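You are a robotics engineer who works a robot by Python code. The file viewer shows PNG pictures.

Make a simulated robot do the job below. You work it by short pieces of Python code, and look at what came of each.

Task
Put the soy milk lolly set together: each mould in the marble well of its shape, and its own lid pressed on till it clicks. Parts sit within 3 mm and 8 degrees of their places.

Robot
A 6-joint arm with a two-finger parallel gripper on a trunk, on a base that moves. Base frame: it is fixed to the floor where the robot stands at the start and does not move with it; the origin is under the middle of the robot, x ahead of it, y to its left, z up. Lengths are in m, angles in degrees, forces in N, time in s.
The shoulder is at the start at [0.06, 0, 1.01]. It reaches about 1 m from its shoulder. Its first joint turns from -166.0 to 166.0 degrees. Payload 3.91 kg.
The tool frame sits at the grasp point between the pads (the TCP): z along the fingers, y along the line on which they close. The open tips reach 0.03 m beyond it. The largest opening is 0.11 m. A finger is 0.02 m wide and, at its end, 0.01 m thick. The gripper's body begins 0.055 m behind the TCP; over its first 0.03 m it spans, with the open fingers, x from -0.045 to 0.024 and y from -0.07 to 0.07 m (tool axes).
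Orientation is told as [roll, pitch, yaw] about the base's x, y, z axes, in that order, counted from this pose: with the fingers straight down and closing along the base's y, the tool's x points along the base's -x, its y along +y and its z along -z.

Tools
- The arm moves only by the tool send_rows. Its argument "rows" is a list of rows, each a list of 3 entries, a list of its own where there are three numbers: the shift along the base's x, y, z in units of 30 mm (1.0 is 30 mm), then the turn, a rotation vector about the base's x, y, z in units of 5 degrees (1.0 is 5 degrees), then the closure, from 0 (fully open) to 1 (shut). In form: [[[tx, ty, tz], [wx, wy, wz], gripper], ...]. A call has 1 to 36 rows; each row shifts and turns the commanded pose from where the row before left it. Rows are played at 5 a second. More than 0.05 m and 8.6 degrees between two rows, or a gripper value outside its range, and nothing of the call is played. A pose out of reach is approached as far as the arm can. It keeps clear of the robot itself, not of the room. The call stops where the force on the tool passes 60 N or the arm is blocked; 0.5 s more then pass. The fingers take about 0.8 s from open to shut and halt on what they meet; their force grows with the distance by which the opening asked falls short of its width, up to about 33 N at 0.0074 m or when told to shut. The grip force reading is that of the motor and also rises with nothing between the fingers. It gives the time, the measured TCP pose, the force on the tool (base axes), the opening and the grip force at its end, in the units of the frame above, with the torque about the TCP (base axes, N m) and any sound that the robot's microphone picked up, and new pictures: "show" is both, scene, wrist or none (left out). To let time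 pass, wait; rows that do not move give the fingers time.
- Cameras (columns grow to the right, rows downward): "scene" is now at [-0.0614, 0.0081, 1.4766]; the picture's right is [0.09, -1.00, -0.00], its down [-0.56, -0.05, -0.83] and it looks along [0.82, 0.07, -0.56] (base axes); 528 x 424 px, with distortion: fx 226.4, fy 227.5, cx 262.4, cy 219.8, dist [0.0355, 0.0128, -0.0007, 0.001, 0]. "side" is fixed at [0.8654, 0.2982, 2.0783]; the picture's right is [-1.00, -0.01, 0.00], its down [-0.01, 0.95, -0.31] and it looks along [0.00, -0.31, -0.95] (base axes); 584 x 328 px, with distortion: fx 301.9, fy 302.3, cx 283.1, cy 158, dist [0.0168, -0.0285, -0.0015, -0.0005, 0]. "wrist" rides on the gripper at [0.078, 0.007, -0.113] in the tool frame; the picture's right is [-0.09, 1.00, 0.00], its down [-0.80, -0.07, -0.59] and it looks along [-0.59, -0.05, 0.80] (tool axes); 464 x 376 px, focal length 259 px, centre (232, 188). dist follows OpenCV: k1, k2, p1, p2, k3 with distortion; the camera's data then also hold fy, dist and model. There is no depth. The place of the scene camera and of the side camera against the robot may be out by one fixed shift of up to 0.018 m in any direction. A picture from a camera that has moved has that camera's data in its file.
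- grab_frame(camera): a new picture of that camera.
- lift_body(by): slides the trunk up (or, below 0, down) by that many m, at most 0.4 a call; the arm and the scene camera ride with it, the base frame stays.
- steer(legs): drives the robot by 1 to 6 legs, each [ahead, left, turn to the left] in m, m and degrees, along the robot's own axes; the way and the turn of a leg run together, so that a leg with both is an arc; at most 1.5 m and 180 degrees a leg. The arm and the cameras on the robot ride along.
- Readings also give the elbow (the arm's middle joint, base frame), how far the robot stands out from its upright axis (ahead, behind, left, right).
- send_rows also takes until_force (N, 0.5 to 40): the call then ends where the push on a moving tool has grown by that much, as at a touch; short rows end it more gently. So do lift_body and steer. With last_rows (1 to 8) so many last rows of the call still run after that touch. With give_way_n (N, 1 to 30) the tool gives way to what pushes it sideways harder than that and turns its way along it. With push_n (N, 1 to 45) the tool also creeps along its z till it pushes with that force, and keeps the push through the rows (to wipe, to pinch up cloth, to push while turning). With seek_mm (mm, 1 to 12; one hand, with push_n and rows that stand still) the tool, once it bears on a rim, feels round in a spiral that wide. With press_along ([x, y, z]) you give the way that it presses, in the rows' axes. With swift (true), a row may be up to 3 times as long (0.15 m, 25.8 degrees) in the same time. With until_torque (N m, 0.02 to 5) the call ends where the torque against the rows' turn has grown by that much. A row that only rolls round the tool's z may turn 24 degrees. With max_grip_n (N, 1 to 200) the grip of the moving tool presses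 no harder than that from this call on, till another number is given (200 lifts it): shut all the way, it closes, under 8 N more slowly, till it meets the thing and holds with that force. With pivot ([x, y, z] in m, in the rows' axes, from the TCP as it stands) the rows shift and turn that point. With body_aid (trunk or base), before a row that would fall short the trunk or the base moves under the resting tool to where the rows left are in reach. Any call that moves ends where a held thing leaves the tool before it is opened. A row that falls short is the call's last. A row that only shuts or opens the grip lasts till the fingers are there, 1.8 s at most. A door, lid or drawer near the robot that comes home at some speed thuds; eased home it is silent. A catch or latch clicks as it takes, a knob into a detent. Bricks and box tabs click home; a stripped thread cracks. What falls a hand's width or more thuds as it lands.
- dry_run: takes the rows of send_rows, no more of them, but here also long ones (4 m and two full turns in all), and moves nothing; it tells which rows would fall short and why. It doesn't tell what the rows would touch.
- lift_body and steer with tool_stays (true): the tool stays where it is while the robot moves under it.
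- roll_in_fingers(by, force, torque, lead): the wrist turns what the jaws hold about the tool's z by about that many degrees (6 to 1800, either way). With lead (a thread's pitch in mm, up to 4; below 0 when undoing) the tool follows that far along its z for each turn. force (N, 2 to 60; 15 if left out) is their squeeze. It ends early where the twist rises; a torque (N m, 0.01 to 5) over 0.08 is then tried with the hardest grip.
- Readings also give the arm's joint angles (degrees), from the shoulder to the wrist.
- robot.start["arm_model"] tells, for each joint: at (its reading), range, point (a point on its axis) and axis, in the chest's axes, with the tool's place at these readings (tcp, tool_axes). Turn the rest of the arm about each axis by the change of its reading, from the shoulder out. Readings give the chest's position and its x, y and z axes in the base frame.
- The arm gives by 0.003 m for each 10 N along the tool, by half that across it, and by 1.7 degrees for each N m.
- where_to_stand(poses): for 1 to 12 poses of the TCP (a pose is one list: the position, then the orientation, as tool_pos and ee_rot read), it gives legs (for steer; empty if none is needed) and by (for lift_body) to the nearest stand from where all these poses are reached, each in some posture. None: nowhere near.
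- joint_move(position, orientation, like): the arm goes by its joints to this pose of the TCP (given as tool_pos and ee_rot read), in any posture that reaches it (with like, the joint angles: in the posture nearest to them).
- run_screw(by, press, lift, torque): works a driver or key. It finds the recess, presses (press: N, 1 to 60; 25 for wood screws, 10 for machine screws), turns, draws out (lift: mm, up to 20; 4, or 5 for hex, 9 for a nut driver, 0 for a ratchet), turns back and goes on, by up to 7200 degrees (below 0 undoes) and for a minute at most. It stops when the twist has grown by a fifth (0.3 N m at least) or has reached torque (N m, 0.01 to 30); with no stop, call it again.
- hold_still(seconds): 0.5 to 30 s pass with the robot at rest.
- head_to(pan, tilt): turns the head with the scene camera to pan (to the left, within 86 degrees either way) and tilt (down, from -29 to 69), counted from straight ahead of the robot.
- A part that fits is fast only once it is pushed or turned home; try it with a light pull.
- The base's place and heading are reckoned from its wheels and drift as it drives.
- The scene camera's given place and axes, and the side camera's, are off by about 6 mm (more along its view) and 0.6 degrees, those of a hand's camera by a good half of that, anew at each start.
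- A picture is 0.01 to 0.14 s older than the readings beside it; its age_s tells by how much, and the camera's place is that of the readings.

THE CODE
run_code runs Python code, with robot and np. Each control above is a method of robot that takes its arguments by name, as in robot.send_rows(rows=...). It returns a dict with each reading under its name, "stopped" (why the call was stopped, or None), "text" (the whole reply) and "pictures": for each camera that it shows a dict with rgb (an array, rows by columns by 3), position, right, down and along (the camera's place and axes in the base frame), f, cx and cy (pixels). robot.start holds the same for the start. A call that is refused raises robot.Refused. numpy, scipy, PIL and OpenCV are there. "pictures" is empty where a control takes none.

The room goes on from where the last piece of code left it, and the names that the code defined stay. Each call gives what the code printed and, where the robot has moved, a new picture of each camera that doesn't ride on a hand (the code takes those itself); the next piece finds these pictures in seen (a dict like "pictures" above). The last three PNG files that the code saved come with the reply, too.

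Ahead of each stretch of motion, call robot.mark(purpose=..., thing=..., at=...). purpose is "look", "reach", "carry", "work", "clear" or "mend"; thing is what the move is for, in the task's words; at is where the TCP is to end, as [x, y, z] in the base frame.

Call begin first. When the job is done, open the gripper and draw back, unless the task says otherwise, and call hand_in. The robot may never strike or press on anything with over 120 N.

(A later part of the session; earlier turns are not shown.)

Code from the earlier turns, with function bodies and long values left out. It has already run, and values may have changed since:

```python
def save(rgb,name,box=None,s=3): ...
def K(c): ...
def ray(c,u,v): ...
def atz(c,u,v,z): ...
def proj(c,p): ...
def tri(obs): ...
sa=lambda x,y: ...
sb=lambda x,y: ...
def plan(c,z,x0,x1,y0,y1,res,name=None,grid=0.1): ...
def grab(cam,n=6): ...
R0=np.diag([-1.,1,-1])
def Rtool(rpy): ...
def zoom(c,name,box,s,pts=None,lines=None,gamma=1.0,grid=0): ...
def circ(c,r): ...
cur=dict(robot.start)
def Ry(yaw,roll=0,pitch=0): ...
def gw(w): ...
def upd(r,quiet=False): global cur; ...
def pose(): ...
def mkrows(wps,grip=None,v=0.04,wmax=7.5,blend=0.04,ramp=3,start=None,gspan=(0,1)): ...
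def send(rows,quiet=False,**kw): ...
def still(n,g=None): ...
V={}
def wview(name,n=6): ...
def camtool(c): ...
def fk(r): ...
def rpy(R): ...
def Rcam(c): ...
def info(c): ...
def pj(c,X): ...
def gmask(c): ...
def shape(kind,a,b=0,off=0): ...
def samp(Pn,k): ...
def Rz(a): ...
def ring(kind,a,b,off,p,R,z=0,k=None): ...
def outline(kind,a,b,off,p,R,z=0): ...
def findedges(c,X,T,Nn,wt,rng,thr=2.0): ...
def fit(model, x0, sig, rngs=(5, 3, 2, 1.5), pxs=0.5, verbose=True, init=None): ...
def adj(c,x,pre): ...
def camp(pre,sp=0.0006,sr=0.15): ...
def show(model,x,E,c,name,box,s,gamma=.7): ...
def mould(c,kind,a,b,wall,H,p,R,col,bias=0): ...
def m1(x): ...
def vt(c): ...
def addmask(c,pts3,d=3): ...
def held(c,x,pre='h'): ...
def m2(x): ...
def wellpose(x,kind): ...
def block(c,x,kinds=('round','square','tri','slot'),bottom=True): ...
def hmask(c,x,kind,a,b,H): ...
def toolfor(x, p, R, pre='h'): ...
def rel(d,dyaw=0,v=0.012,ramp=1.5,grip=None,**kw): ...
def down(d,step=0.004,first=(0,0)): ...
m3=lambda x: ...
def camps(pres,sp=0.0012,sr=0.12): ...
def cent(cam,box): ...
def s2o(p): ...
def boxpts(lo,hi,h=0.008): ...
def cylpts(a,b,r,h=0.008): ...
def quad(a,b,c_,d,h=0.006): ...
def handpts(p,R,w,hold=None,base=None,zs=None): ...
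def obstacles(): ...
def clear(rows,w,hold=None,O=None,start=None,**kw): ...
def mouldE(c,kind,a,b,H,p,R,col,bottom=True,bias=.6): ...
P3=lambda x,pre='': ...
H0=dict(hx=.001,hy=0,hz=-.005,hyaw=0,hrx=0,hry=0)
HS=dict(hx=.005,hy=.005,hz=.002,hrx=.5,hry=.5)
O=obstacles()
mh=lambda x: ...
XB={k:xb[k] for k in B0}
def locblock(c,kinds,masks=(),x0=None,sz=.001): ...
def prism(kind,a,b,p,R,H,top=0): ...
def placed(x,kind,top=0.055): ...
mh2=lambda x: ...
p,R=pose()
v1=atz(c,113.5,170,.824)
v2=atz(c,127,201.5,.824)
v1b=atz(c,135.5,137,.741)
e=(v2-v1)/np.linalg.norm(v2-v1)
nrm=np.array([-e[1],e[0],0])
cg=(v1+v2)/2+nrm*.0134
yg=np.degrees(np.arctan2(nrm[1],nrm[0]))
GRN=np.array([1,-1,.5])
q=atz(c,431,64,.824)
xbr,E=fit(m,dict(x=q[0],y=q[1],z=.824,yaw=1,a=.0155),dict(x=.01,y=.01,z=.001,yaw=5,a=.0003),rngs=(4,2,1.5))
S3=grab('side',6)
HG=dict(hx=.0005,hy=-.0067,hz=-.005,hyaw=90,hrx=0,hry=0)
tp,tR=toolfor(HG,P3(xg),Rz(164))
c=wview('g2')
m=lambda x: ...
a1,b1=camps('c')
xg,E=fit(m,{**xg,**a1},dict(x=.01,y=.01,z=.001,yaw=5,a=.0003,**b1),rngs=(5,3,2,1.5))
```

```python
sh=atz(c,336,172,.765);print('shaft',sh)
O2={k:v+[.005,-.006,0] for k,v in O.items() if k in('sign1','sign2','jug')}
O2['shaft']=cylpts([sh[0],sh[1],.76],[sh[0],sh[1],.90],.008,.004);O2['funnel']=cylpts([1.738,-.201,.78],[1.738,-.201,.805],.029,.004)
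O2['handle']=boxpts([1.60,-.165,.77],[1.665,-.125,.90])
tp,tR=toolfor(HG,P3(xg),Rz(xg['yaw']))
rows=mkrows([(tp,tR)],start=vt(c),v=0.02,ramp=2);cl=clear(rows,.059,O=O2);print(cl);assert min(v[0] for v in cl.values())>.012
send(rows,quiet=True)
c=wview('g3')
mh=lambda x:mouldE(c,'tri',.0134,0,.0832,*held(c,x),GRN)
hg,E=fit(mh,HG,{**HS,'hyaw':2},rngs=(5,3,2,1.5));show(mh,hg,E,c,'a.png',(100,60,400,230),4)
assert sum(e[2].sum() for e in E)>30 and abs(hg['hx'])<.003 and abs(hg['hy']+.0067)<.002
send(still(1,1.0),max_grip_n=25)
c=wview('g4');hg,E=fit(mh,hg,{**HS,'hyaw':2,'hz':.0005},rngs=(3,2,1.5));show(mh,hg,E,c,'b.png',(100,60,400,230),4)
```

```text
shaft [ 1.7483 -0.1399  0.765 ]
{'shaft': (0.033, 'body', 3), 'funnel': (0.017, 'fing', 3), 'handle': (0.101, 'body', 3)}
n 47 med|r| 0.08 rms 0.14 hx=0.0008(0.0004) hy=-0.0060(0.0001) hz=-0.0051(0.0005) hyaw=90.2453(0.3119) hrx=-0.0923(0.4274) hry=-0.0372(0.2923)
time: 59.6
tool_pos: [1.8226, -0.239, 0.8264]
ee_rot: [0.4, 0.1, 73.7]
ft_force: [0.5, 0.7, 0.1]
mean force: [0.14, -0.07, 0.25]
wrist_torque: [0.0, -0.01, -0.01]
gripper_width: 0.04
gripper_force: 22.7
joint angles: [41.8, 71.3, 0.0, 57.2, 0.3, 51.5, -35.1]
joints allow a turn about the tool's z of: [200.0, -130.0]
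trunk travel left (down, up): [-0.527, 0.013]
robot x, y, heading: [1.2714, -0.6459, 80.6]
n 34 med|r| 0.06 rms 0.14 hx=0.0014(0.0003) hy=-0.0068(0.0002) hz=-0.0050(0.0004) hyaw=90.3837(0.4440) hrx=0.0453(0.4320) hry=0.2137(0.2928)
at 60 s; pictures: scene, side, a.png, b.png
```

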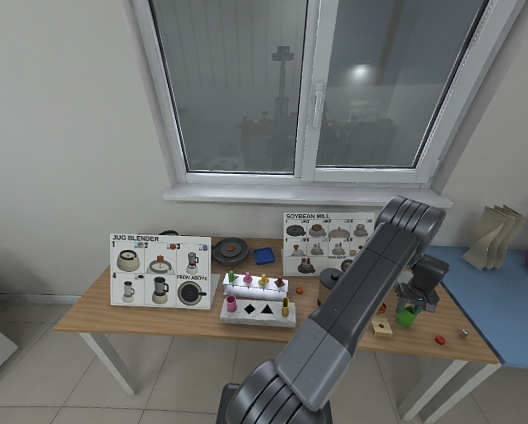

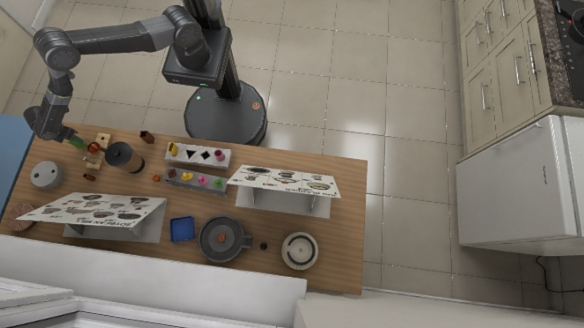

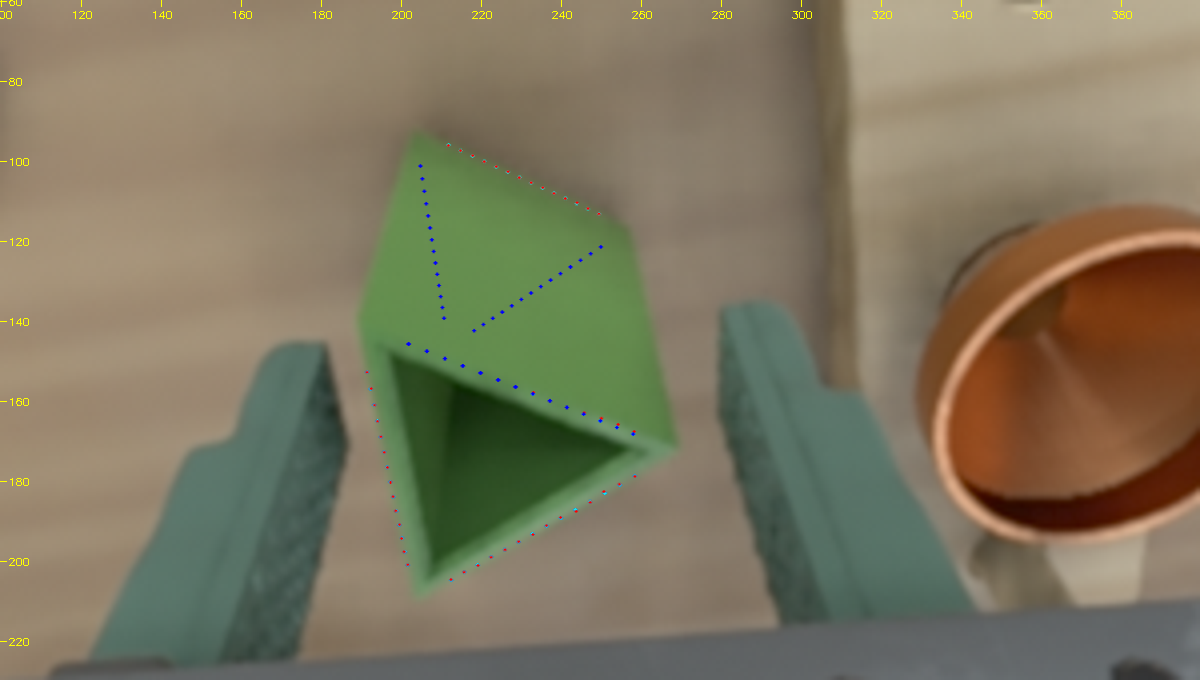

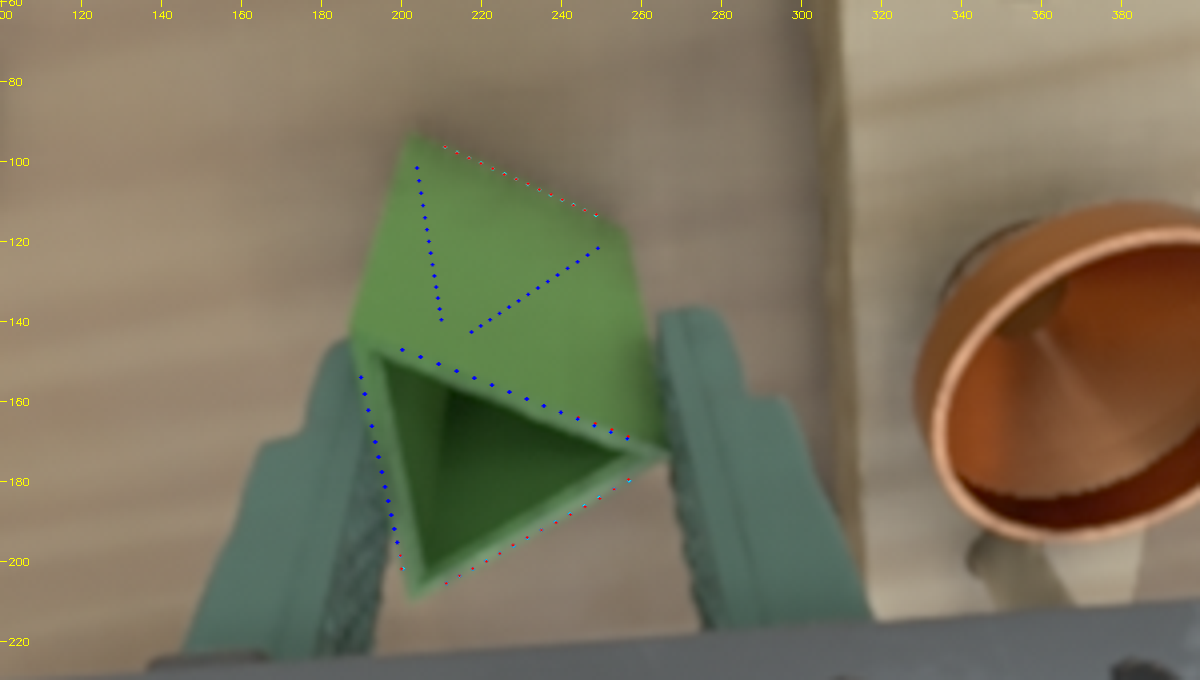

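```python
XB2={**XB,'bx':XB['bx']+.005,'by':XB['by']-.006}
def hullpts(M,h=0.004):
    n=len(M)//2;A,B=M[:n],M[n:];o=[]
    for i in range(n):
        k=max(2,int(np.linalg.norm(A[(i+1)%n]-A[i])/h)+1)
        for s in np.linspace(0,1,k):
            a=A[i]*(1-s)+A[(i+1)%n]*s;b=B[i]*(1-s)+B[(i+1)%n]*s
            o.append(np.linspace(a,b,int(np.linalg.norm(a-b)/h)+2))
    return np.vstack(o)
O2['yellow']=hullpts(placed(XB2,'slot'));O2['pink']=hullpts(placed(XB2,'round'));O2['brown']=hullpts(prism('square',.0152,0,P3(xbr),Rz(xbr['yaw']),.083))
pw,Rw=wellpose(XB2,'tri')
tp,tR=toolfor(hg,pw+[0,0,.0832+.022],Rw@Rz(120));print(tp,rpy(tR))
p,R=vt(c)
rows=mkrows([(p+[0,0,.13],R),([1.56,-0.275,0.972],93),(tp+[0,0,.085],tR),(tp,tR)],blend=[0.06,0.1,0.045],start=(p,R))
cl=clear(rows,0.04,hold=(.03,.089),O=O2);print(len(rows),cl,robot.dry_run(rows=rows)['text']);assert min(v[0] for v in cl.values())>.018
robot.mark(purpose='carry',thing='green triangular mould',at=[tp[0],tp[1],0.841])
send(rows)
c=wview('g5')
def sides(c,kind,a,b,p,R,z0,z1,col,n=14):
    Pn=shape(kind,a,b);uv=pj(c,np.c_[Pn,np.full(len(Pn),(z0+z1)/2)]@R.T+p);ax=pj(c,p+R@[0,0,z0])[0]-pj(c,p+R@[0,0,z1])[0];s=uv@[ax[1],-ax[0]];o=[]
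    for i in(s.argmin(),s.argmax()):
        X=np.c_[np.tile(Pn[i],(n,1)),np.linspace(z0,z1,n)]@R.T+p
        o.append((c,(X,np.tile(R[:,2],(n,1)),np.tile(R@np.r_[Pn[i],0]/np.linalg.norm(Pn[i]),(n,1))),col,None,0))
    return o
mh=lambda x:mouldE(c,'tri',.0134,0,.0832,*held(c,x),None)+sides(c,'tri',.0134,0,*held(c,x),-.02,-.075,None)
hg,E=fit(mh,hg,{**HS,'hyaw':1,'hz':.0003},rngs=(2,1.5));show(mh,hg,E,c,'b.png',(150,60,320,220),5)
x2=locblock(c,('square',),[prism('tri',.0134,0,*held(c,hg),.0832),placed(XB2,'slot'),placed(XB2,'round')],XB2)
p,R=held(c,hg);print(wellpose(x2,'tri')[0],x2['byaw']+210,p+R@[0,0,-.0832],rpy(R@R0))
```

```text
[ 1.3046 -0.1854  0.8912] [ -0.0453  -0.2137 111.7271]
21 {'shaft': (0.034, 'body', 1), 'funnel': (0.026, 'fing', 0), 'handle': (0.066, 'held', 7), 'jug': (0.037, 'held', 10), 'brown': (0.057, 'held', 10), 'yellow': (0.031, 'held', 19), 'pink': (0.084, 'held', 18)} every row is in reach
time: 64.8
tool_pos: [1.3044, -0.1843, 0.8897]
ee_rot: [-0.3, -0.1, 111.9]
ft_force: [-0.6, 0.4, 0.5]
wrist_torque: [0.01, -0.02, 0.0]
gripper_width: 0.0399
gripper_force: 22.8
joint angles: [-15.4, 47.4, 0.0, 106.2, -0.5, 26.1, -15.5]
joints allow a turn about the tool's z of: [190.0, -150.0]
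trunk travel left (down, up): [-0.527, 0.013]
robot x, y, heading: [1.2714, -0.6459, 80.6]
n 61 med|r| 0.09 rms 0.18 hx=0.0013(0.0002) hy=-0.0069(0.0001) hz=-0.0048(0.0002) hyaw=90.2653(0.2767) hrx=0.0381(0.1543) hry=0.6540(0.1330)
n 96 med|r| 0.08 rms 0.17 bx=1.2738(0.0001) by=-0.1713(0.0001) bz=0.7810(0.0001) byaw=-7.9049(0.0652)
[ 1.3081 -0.1761  0.781 ] 202.09513735442582 [ 1.3101 -0.1809  0.8022] [   0.4384    0.2361 -157.7685]
at 65 s; pictures: scene, side, b.png, a.png
```

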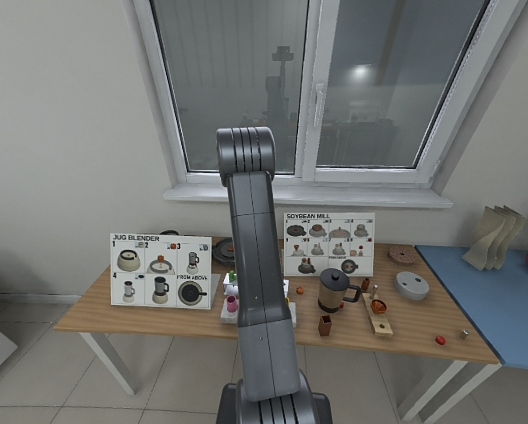

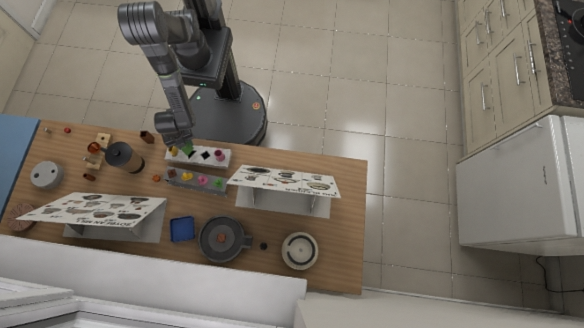

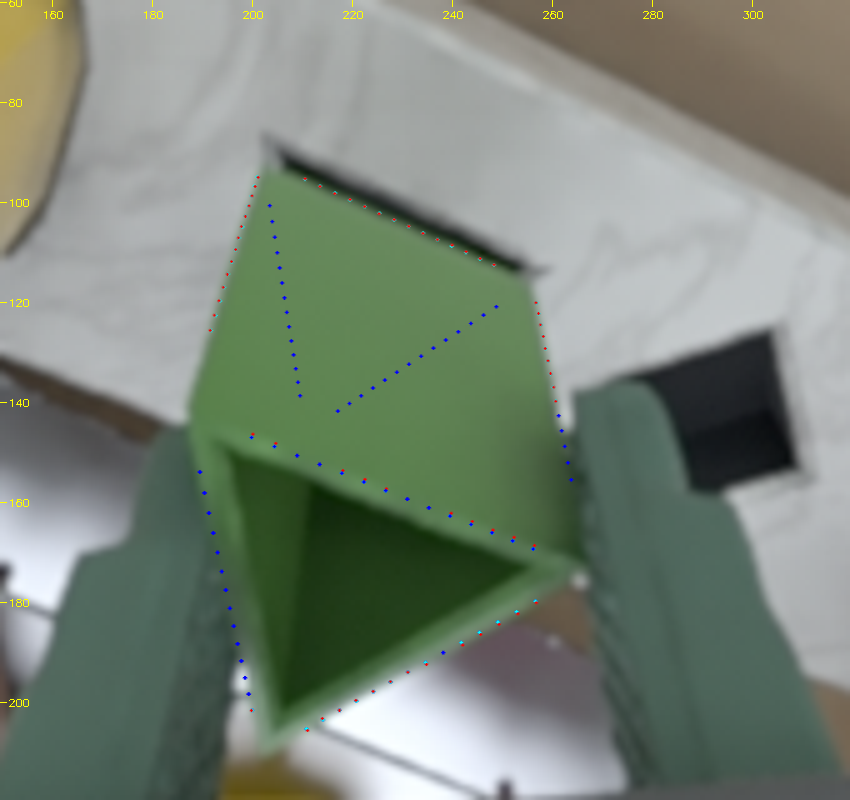

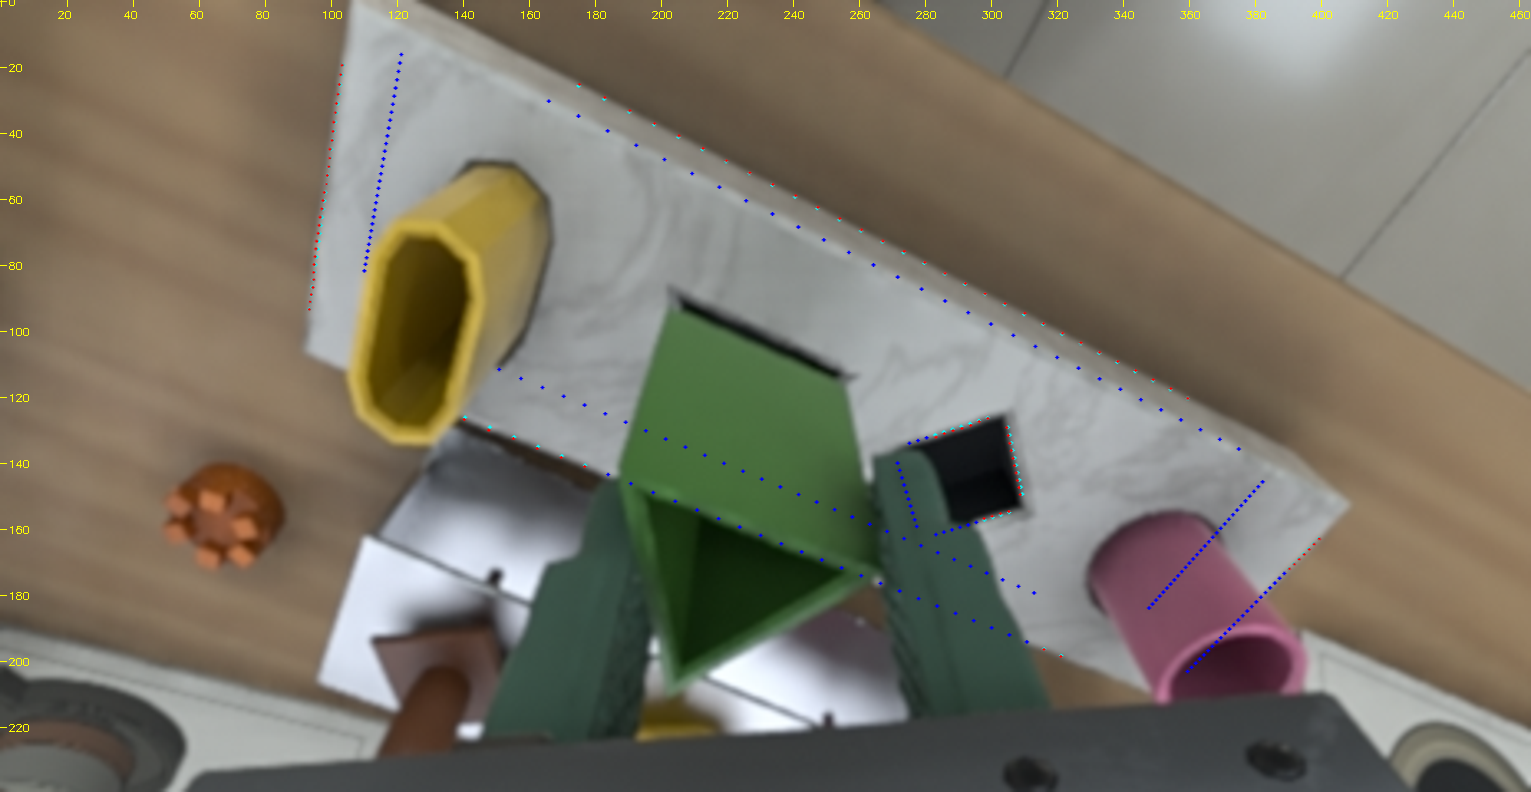

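```python
XB2=dict(x2)
pw,Rw=wellpose(x2,'tri')
tp,tR=toolfor(hg,pw+[0,0,.0832+.005],Rw@Rz(120))
send(mkrows([(tp,tR)],start=vt(c),v=0.012,ramp=1.5),quiet=True)
c=wview('g6')
x2=locblock(c,('square',),[prism('tri',.0134,0,*held(c,hg),.0832),placed(XB2,'slot'),placed(XB2,'round')],XB2)
p,R=held(c,hg);d=wellpose(x2,'tri')[0]-(p+R@[0,0,-.0832]);print(d,x2['byaw']-150,rpy(R@R0))
zoom(c,'b.png',(180,70,290,150),8,gamma=1)
assert np.hypot(*d[:2])<.002
send(down(-d[2]+0.038,0.005,d[:2]),until_force=5)
c=wview('g7');p,R=held(c,hg);print(p+R@[0,0,-.0832],rpy(R@R0))
x2=locblock(c,('square',),[prism('tri',.0134,0,*held(c,hg),.06),placed(XB2,'slot'),placed(XB2,'round')],XB2);print('top above block',p[2]-x2['bz'])
fit(mh,hg,{**HS,'hyaw':1,'hz':.001},rngs=(2,1.5));
```

```text
n 97 med|r| 0.12 rms 0.18 bx=1.2746(0.0001) by=-0.1716(0.0001) bz=0.7808(0.0001) byaw=-7.9175(0.0636)
[-0.0002  0.0003 -0.0058] -157.91753521177054 [  -0.1391   -0.0359 -157.763 ]
time: 68.2
tool_pos: [1.3029, -0.1819, 0.8398]
ee_rot: [-0.2, -0.8, 111.9]
ft_force: [-0.1, -0.2, 0.7]
wrist_torque: [0.02, -0.03, 0.01]
gripper_width: 0.0399
gripper_force: 22.9
joint angles: [-15.4, 54.9, 0.0, 104.8, 0.5, 19.5, -16.5]
joints allow a turn about the tool's z of: [190.0, -150.0]
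trunk travel left (down, up): [-0.527, 0.013]
robot x, y, heading: [1.2714, -0.6459, 80.6]
stopped in row 9: the force on the tool changed by as much as was asked; the commanded pose now lies on the row's line, as far along as the tool got
[ 1.3093 -0.1763  0.7511] [  -0.2366    0.0814 -157.8524]
n 99 med|r| 0.10 rms 0.16 bx=1.2749(0.0001) by=-0.1716(0.0001) bz=0.7800(0.0001) byaw=-8.0164(0.0549)
top above block 0.05434208342279356
n 48 med|r| 0.17 rms 0.61 hx=0.0009(0.0003) hy=-0.0069(0.0001) hz=-0.0041(0.0004) hyaw=90.8655(0.3568) hrx=0.0146(0.2030) hry=0.3418(0.2243)
at 68 s; pictures: scene, side, b.png, a.png
```

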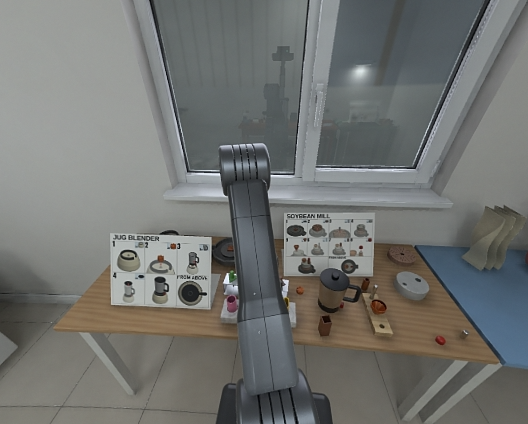

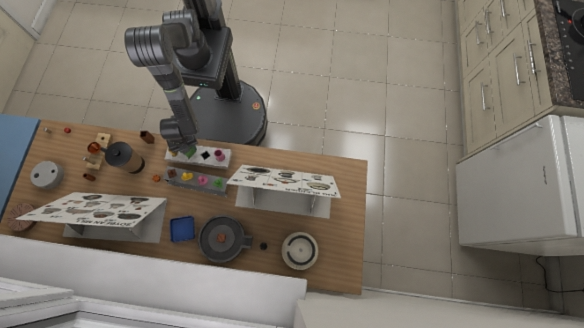

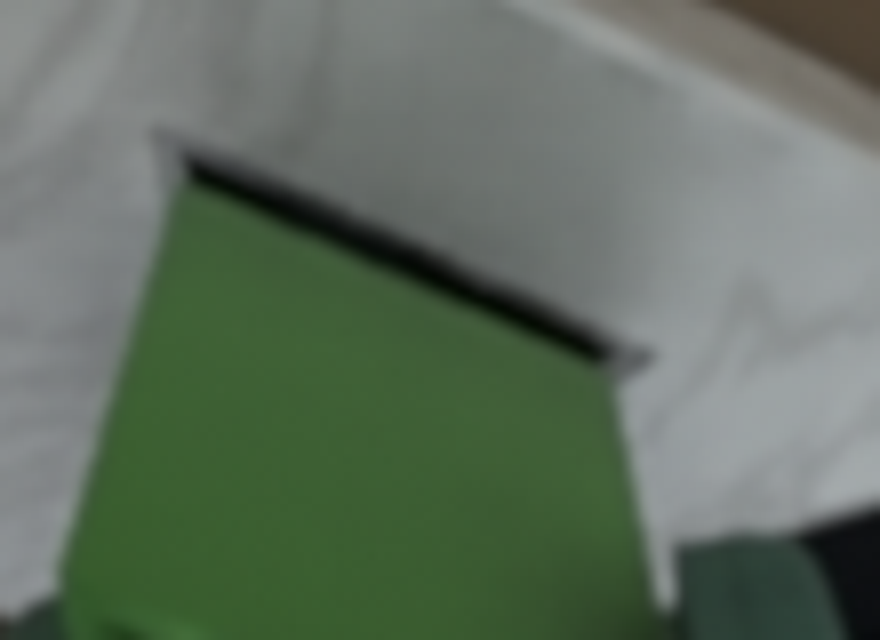

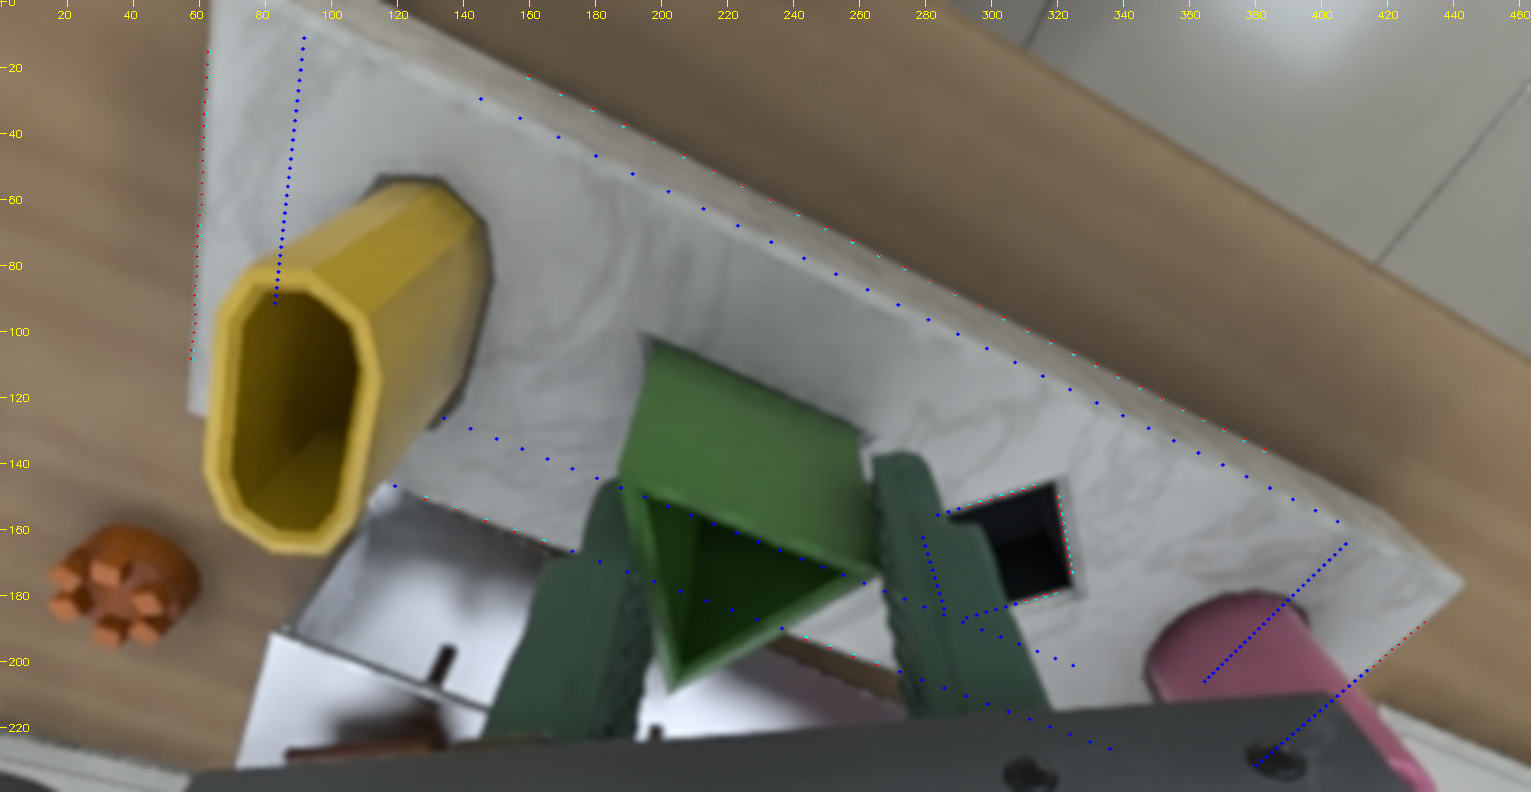

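```python
XB2=dict(x2)
C3=grab('scene',8);S3=grab('side',6)
g1=V['g1']
lid=[(355,209),(370,198),(390,188.5),(410,184),(430,184),(450,191),(462,202)]
bot=[(316,146),(322,136),(335,127.5),(352,124),(366,127),(376,136)]
def cfit(Pp):
    A=np.c_[2*Pp[:,:2],np.ones(len(Pp))];s=np.linalg.lstsq(A,(Pp[:,:2]**2).sum(1),rcond=None)[0];return s[:2],np.sqrt(s[2]+s[0]**2+s[1]**2)
print('bottom',cfit(np.array([atz(g1,*q,.741) for q in bot])))
for z in(.86,.87,.88,.89,.90):print(z,cfit(np.array([atz(g1,*q,z) for q in lid])))
zoom(C3,'a.png',(290,250,410,345),9,grid=10)
```

```text
bottom (array([ 1.5723, -0.1392]), np.float64(0.04449044019933526))
0.86 (array([ 1.5583, -0.1004]), np.float64(0.06450528797921026))
0.87 (array([ 1.5631, -0.1131]), np.float64(0.06136328661632499))
0.88 (array([ 1.5679, -0.1259]), np.float64(0.05822128525355565))
0.89 (array([ 1.5727, -0.1386]), np.float64(0.05507928389065016))
0.9 (array([ 1.5776, -0.1514]), np.float64(0.051937282527848336))
at 68 s; pictures: a.png
```

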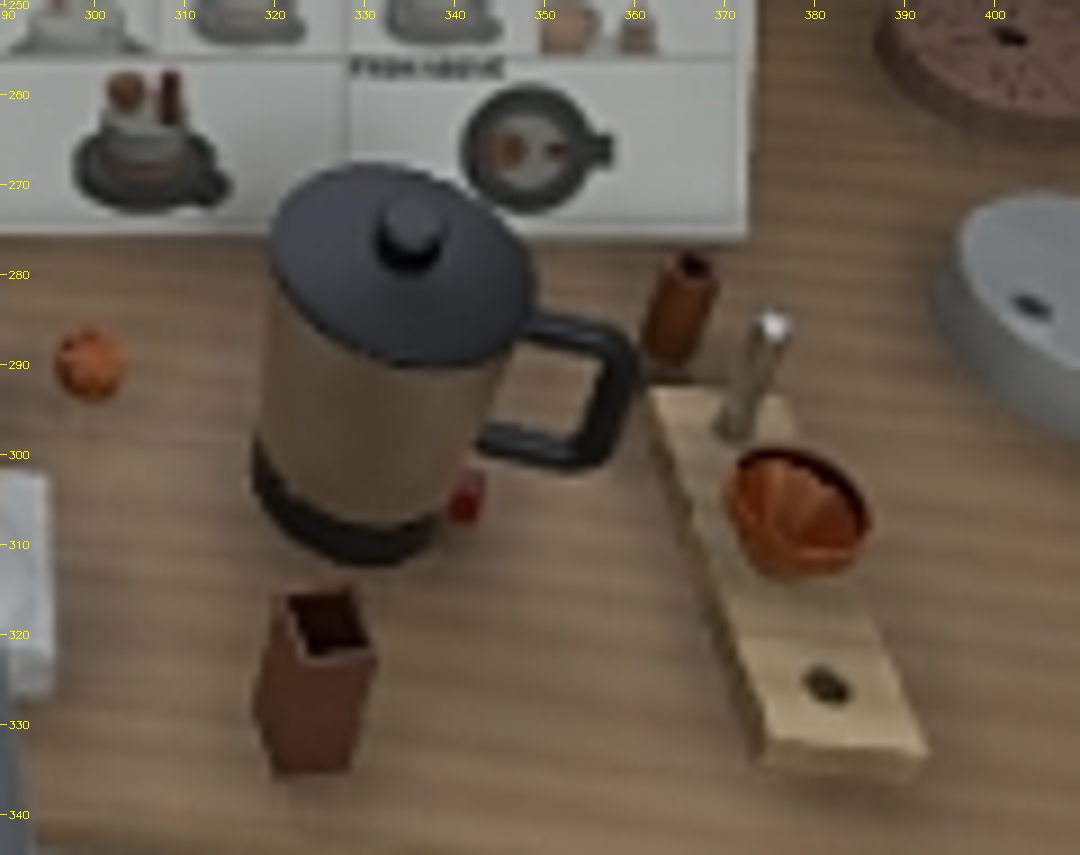

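```python
O2['jug']=np.vstack([cylpts([1.5725,-.139,.74],[1.5725,-.139,.895],.055,.005),cylpts([1.5725,-.139,.89],[1.5725,-.139,.92],.015,.005)])
O2['yellow']=hullpts(placed(XB2,'slot'));O2['pink']=hullpts(placed(XB2,'round'))
p,R=vt(c)
tp,tR=toolfor(H0,P3(xbr),Rz(xbr['yaw']+90))
robot.mark(purpose='clear',thing='green triangular mould',at=(p+[0,0,.06]).tolist())
send(still(1,gw(0.054)),quiet=True);print(cur['gripper_width']);assert cur['gripper_width']>0.05
c=wview('g8')
rows=mkrows([(p+[0,0,.068],R),(tp+[-.01,0,.08],tR),(tp+[0,0,.044],tR)],start=(p,R),v=0.035,blend=[0.03,.04],ramp=2.5)
cl=clear(rows,.054,O=O2);print(cl);assert min(v[0] for v in cl.values())>.008
robot.mark(purpose='reach',thing='brown square mould',at=tp.tolist())
send(rows)
c=wview('b1');BRN=np.array([-.3,1,.3])
m=lambda x:mouldE(c,'square',x['a'],0,.0832,P3(x),Rz(x['yaw']),BRN)
xbr,E=fit(m,xbr,dict(x=.01,y=.01,z=.001,yaw=5,a=.0002),rngs=(6,3,2,1.5));show(m,xbr,E,c,'a.png',(0,0,464,240),3.3)
```

```text
0.0536
{'yellow': (0.012, 'fing', 0), 'pink': (0.066, 'fing', 0), 'jug': (0.038, 'body', 10), 'brown': (0.023, 'fing', 10), 'handle': (0.058, 'body', 10)}
time: 72.2
tool_pos: [1.5143, -0.2589, 0.8725]
ee_rot: [-0.1, 0.4, 91.5]
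ft_force: [-0.1, -0.5, 0.3]
wrist_torque: [-0.03, 0.0, 0.02]
gripper_width: 0.0536
gripper_force: 0.0
joint angles: [16.4, 49.9, 0.0, 105.8, -0.3, 24.5, -27.2]
joints allow a turn about the tool's z of: [200.0, -140.0]
trunk travel left (down, up): [-0.527, 0.013]
robot x, y, heading: [1.2714, -0.6459, 80.6]
n 37 med|r| 0.10 rms 0.46 x=1.5157(0.0002) y=-0.2566(0.0004) z=0.8236(0.0007) yaw=1.9176(0.5890) a=0.0152(0.0001)
at 72 s; pictures: scene, side, a.png
```

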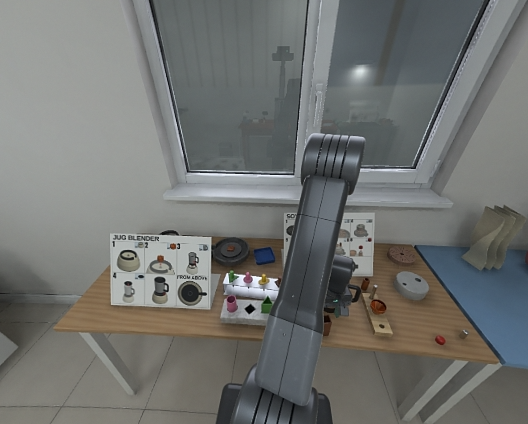

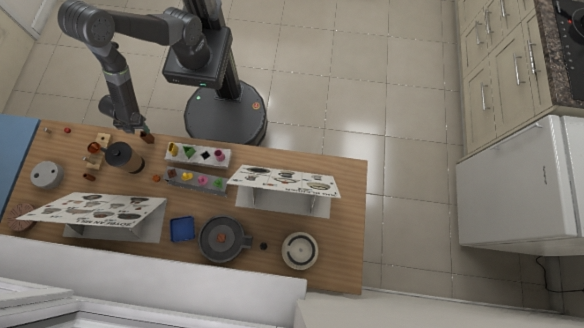

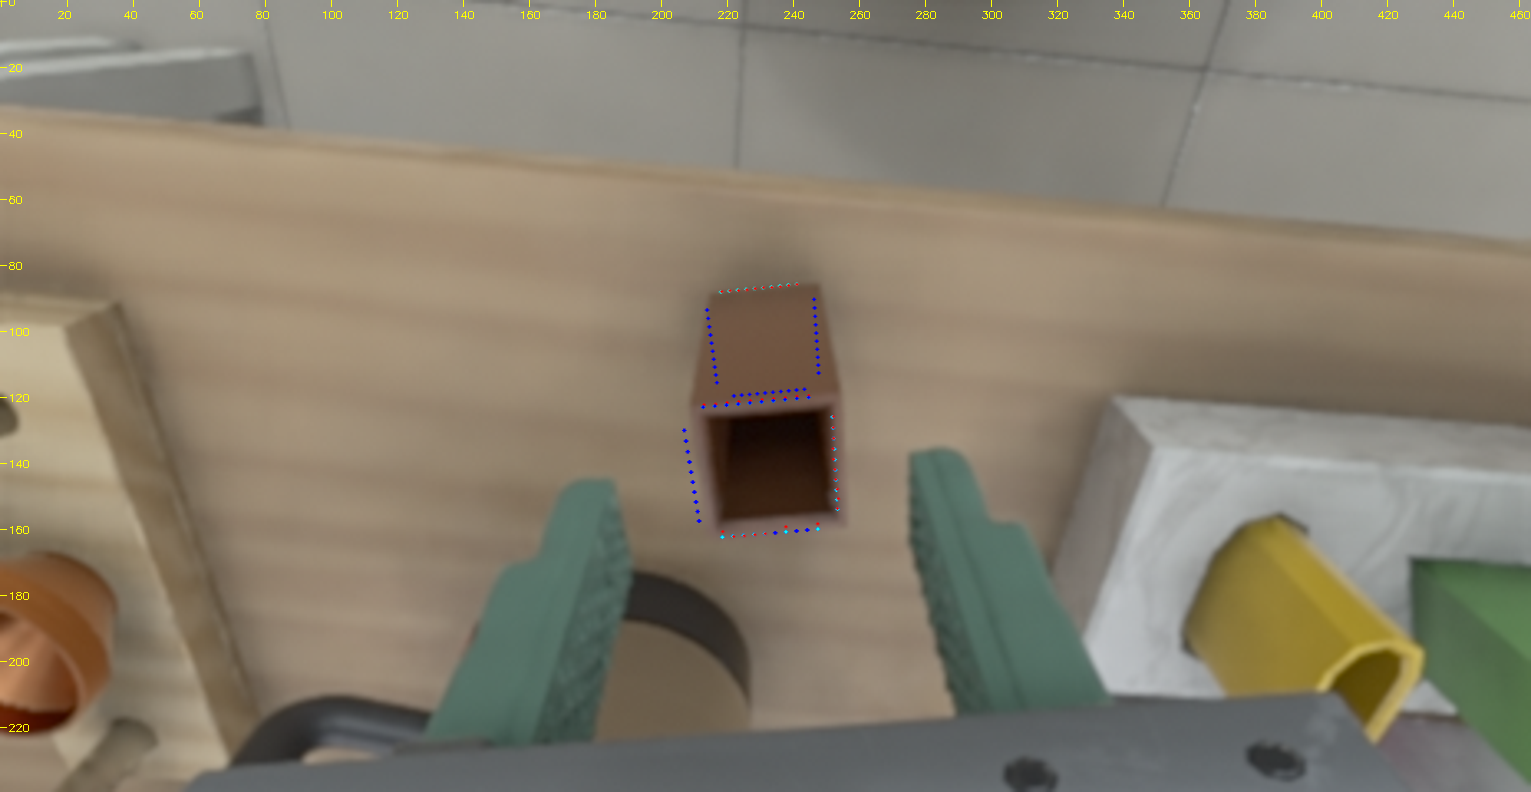

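```python
m0=lambda x:mouldE(c,'square',x['a'],0,.0832,P3(x),Rz(x['yaw']),BRN)[2:]+sides(c,'square',x['a'],0,P3(x),Rz(x['yaw']),-.01,-.075,BRN)
xbr,E=fit(m0,xbr,dict(x=.01,y=.01),rngs=(5,3,2))
m=lambda x:mouldE(c,'square',x['a'],0,.0832,P3(x),Rz(x['yaw']),BRN)+sides(c,'square',x['a'],0,P3(x),Rz(x['yaw']),-.01,-.075,BRN)
xbr,E=fit(m,xbr,dict(x=.01,y=.01,z=.001,yaw=1,a=.0002),rngs=(1.5,1.2));show(m,xbr,E,c,'c.png',(180,70,290,180),5)
HB={**H0,'hyaw':-90}
tp,tR=toolfor(HB,P3(xbr),Rz(xbr['yaw']))
O2.pop('brown');rows=mkrows([(tp,tR)],start=vt(c),v=0.02,ramp=2);cl=clear(rows,.054,O=O2);print(cl);assert min(v[0] for v in cl.values())>.012
send(rows,quiet=True)
c=wview('b2')
def sqfit(h0,col,sz=.001):
    m0=lambda x:mouldE(c,'square',.0152,0,.0832,*held(c,x),col)[2:]+sides(c,'square',.0152,0,*held(c,x),-.01,-.075,col)
    h,E=fit(m0,h0,dict(hx=.005,hy=.005),rngs=(4,2) if col is not None else (2,1.5),verbose=False)
    mh=lambda x:mouldE(c,'square',.0152,0,.0832,*held(c,x),col)+sides(c,'square',.0152,0,*held(c,x),-.01,-.075,col)
    h,E=fit(mh,h,{**HS,'hyaw':1,'hz':sz},rngs=(1.5,1.2));show(mh,h,E,c,'b.png',(150,60,320,220),5);return h,sum(e[2].sum() for e in E)
hb,n=sqfit(HB,BRN)
assert n>35 and abs(hb['hx'])<.004 and abs(hb['hy'])<.002
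send(still(1,1.0),max_grip_n=25)
c=wview('b3');hb,n=sqfit(hb,BRN,.0005)
```

```text
n 37 med|r| 0.12 rms 0.59 x=1.5142(0.0001) y=-0.2566(0.0001)
n 63 med|r| 0.18 rms 0.41 x=1.5139(0.0001) y=-0.2565(0.0003) z=0.8235(0.0008) yaw=1.7506(0.4263) a=0.0154(0.0001)
{'jug': (0.016, 'body', 3), 'handle': (0.049, 'body', 3), 'yellow': (0.072, 'body', 3)}
n 62 med|r| 0.13 rms 0.25 hx=-0.0002(0.0002) hy=-0.0006(0.0001) hz=-0.0043(0.0004) hyaw=-89.6789(0.3503) hrx=-0.3697(0.1461) hry=-0.3909(0.1237)
time: 75.1
tool_pos: [1.5131, -0.2589, 0.8289]
ee_rot: [0.2, 0.1, 91.7]
ft_force: [0.3, 0.3, 0.3]
mean force: [0.13, -0.07, -0.04]
wrist_torque: [-0.01, -0.02, -0.01]
gripper_width: 0.0303
gripper_force: 22.5
joint angles: [16.1, 56.4, 0.0, 104.7, 0.3, 18.9, -27.6]
joints allow a turn about the tool's z of: [200.0, -140.0]
trunk travel left (down, up): [-0.527, 0.013]
robot x, y, heading: [1.2714, -0.6459, 80.6]
n 41 med|r| 0.09 rms 0.33 hx=0.0000(0.0003) hy=-0.0002(0.0002) hz=-0.0046(0.0004) hyaw=-89.9893(0.4374) hrx=-0.2686(0.2526) hry=-0.1647(0.1536)
at 75 s; pictures: scene, side, c.png, b.png
```

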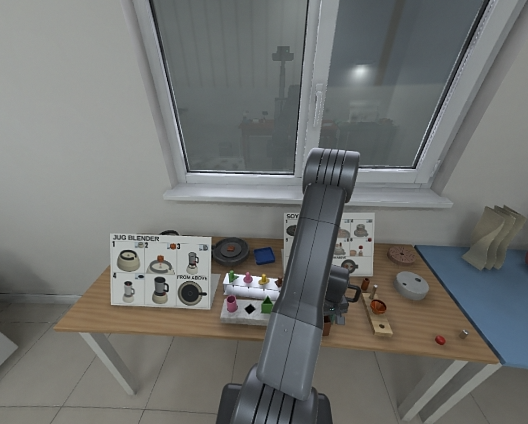

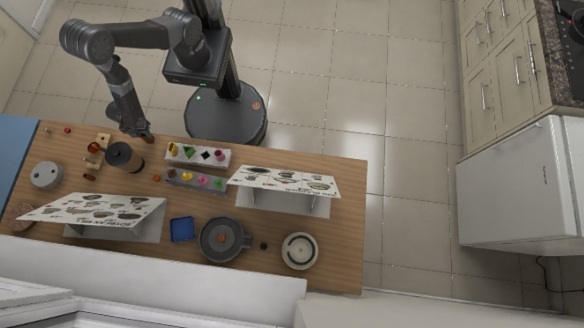

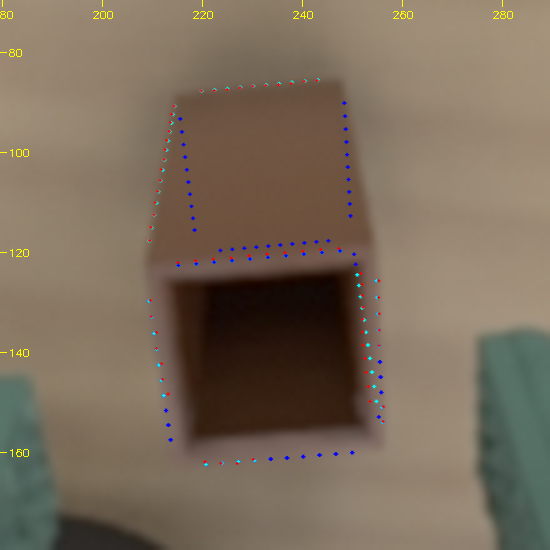

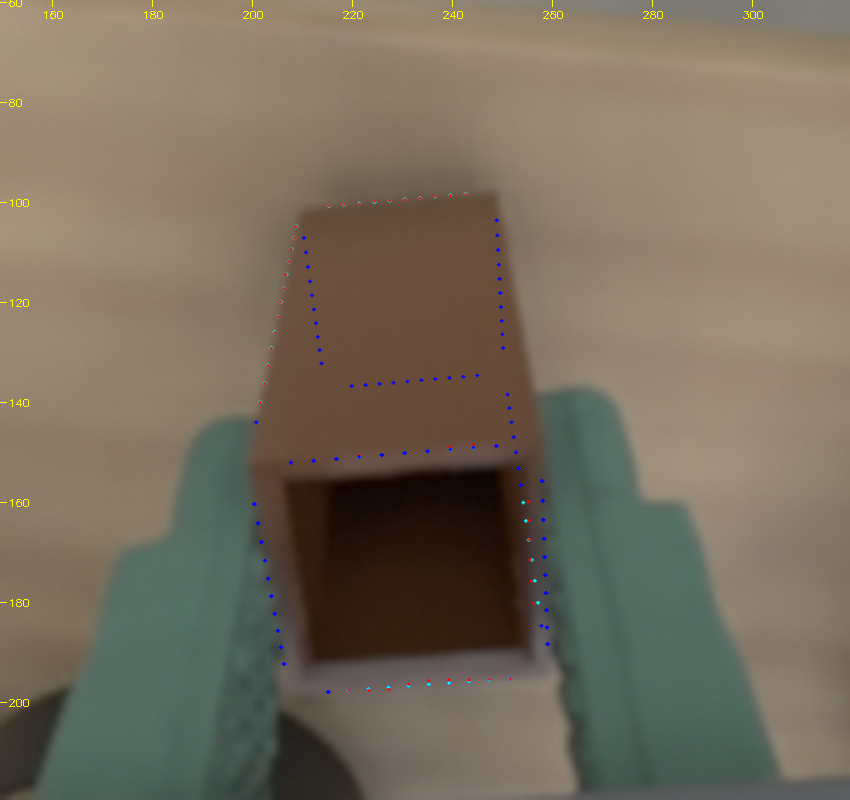

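```python
def sides(c,kind,a,b,p,R,z0,z1,col,n=14,off=0):
    Pn=shape(kind,a,b,off);cc=(R.T@(c['position']-p))[:2];d=Pn-cc;s=np.arctan2(-cc[0]*d[:,1]+cc[1]*d[:,0],-d@cc);o=[]
    for i in(s.argmin(),s.argmax()):
        X=np.c_[np.tile(Pn[i],(n,1)),np.linspace(z0,z1,n)]@R.T+p;nn=np.array([-d[i,1],d[i,0],0])*np.sign(s[i]);nn/=np.linalg.norm(nn)
        o.append((c,(X,np.tile(R[:,2],(n,1)),np.tile(R@nn,(n,1))),col,None,0))
    return o
hb,n=sqfit(hb,BRN,.0005)
O2['green']=hullpts(placed(XB2,'tri'))
pw,Rw=wellpose(XB2,'square')
tp,tR=toolfor(hb,pw+[0,0,.0832+.012],Rw);print(tp,rpy(tR))
p,R=vt(c)
rows=mkrows([(p+[0,-.003,.12],R),(tp+[0,0,.08],tR),(tp,tR)],blend=[0.07,0.04],start=(p,R))
cl=clear(rows+down(.042),0.0305,hold=(.022,.089),O=O2);print(len(rows),cl,robot.dry_run(rows=rows)['text']);assert min(v[0] for v in cl.values())>.012
robot.mark(purpose='carry',thing='brown square mould',at=[tp[0],tp[1],0.84])
send(rows)
c=wview('b4');hb,n=sqfit(hb,None,.0003)
x2=locblock(c,(),[prism('square',.0152,0,*held(c,hb),.0832)]+[placed(XB2,k) for k in('slot','round','tri')],XB2)
p,R=held(c,hb);d=wellpose(x2,'square')[0]-(p+R@[0,0,-.0832]);print(d,x2['byaw']+45,rpy(R@R0))
```

```text
n 48 med|r| 0.13 rms 0.23 hx=-0.0002(0.0002) hy=-0.0000(0.0002) hz=-0.0043(0.0003) hyaw=-90.2069(0.5911) hrx=-0.3023(0.1960) hry=-0.2187(0.1498)
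[ 1.2405 -0.1666  0.8795] [  0.3023   0.2187 127.1906]
14 {'jug': (0.018, 'body', 0), 'handle': (0.05, 'body', 0), 'yellow': (0.029, 'held', 6), 'green': (0.017, 'held', 11), 'pink': (0.021, 'fing', 21)} every row is in reach
time: 79.0
tool_pos: [1.2435, -0.168, 0.8796]
ee_rot: [0.2, 0.4, 127.4]
ft_force: [0.6, 0.8, -1.5]
wrist_torque: [0.03, 0.01, 0.01]
gripper_width: 0.0303
gripper_force: 22.9
joint angles: [-23.2, 50.1, 0.0, 102.3, 0.0, 28.0, -23.7]
joints allow a turn about the tool's z of: [190.0, -150.0]
trunk travel left (down, up): [-0.527, 0.013]
robot x, y, heading: [1.2714, -0.6459, 80.6]
n 44 med|r| 0.18 rms 0.42 hx=-0.0018(0.0003) hy=0.0006(0.0002) hz=-0.0045(0.0003) hyaw=-90.0242(0.6191) hrx=-0.3444(0.2132) hry=-0.0256(0.1822)
n 43 med|r| 0.08 rms 0.11 bx=1.2735(0.0004) by=-0.1711(0.0002) bz=0.7813(0.0005) byaw=-7.8992(0.1009)
[-0.0044  0.002  -0.0092] 37.10084012972011 [-0.4254 -0.1444 37.5029]
at 79 s; pictures: scene, side, b.png, a.png
```

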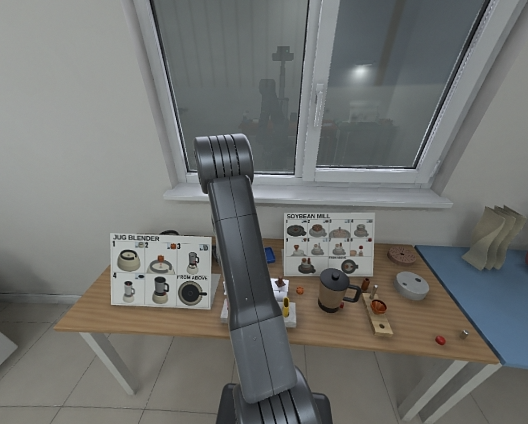

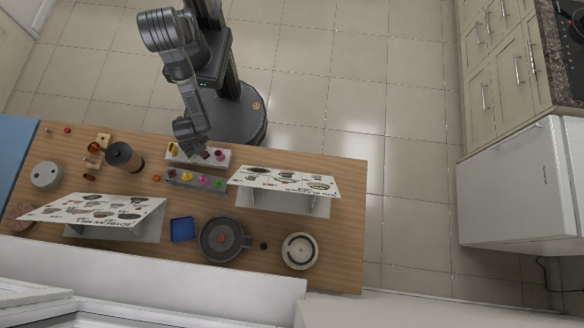

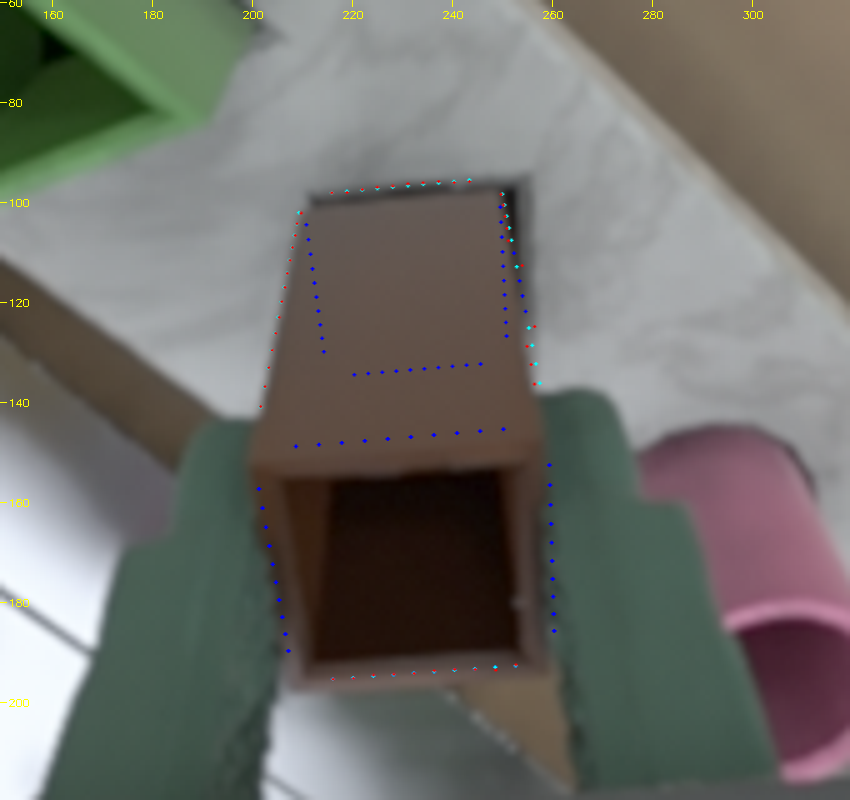

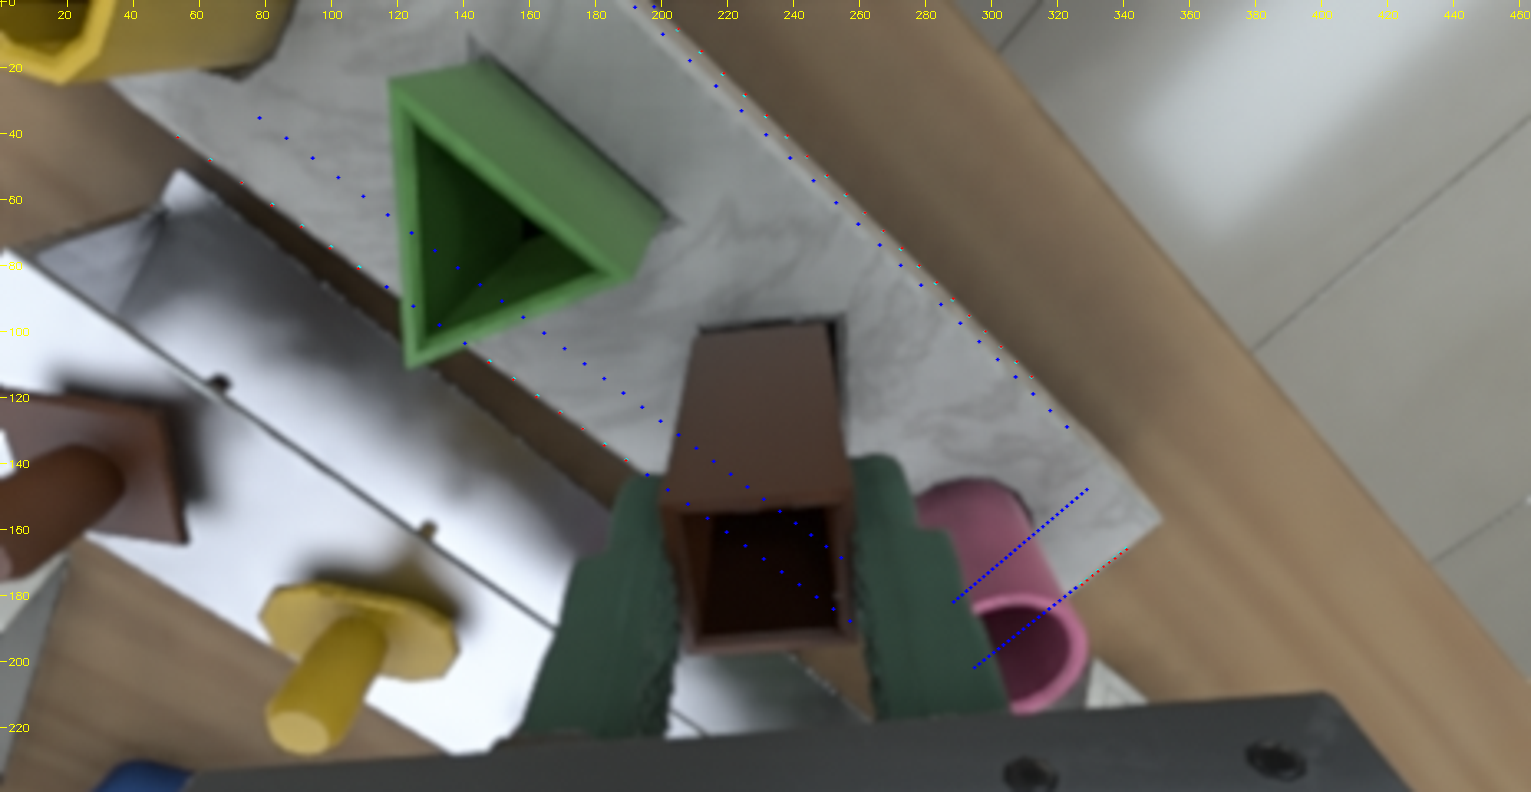

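```python
hb=dict(hx=-.0002,hy=0,hz=-.0043,hyaw=-90.1,hrx=-.25,hry=-.22)
p,R=held(c,hb);pw,Rw=wellpose(x2,'square');d=pw-(p+R@[0,0,-.0832]);print(d,rpy(R@R0))
zoom(c,'a.png',(190,80,280,160),10,gamma=.8,grid=10,lines=[pj(c,outline('square',.0152,0,0,p,R,-.0832)),pj(c,outline('square',.0159+.0015,0,0,pw,Rw))]);
```

```text
[-0.0036  0.0002 -0.0093] [-0.231  -0.0502 37.4263]
at 79 s; pictures: a.png
```

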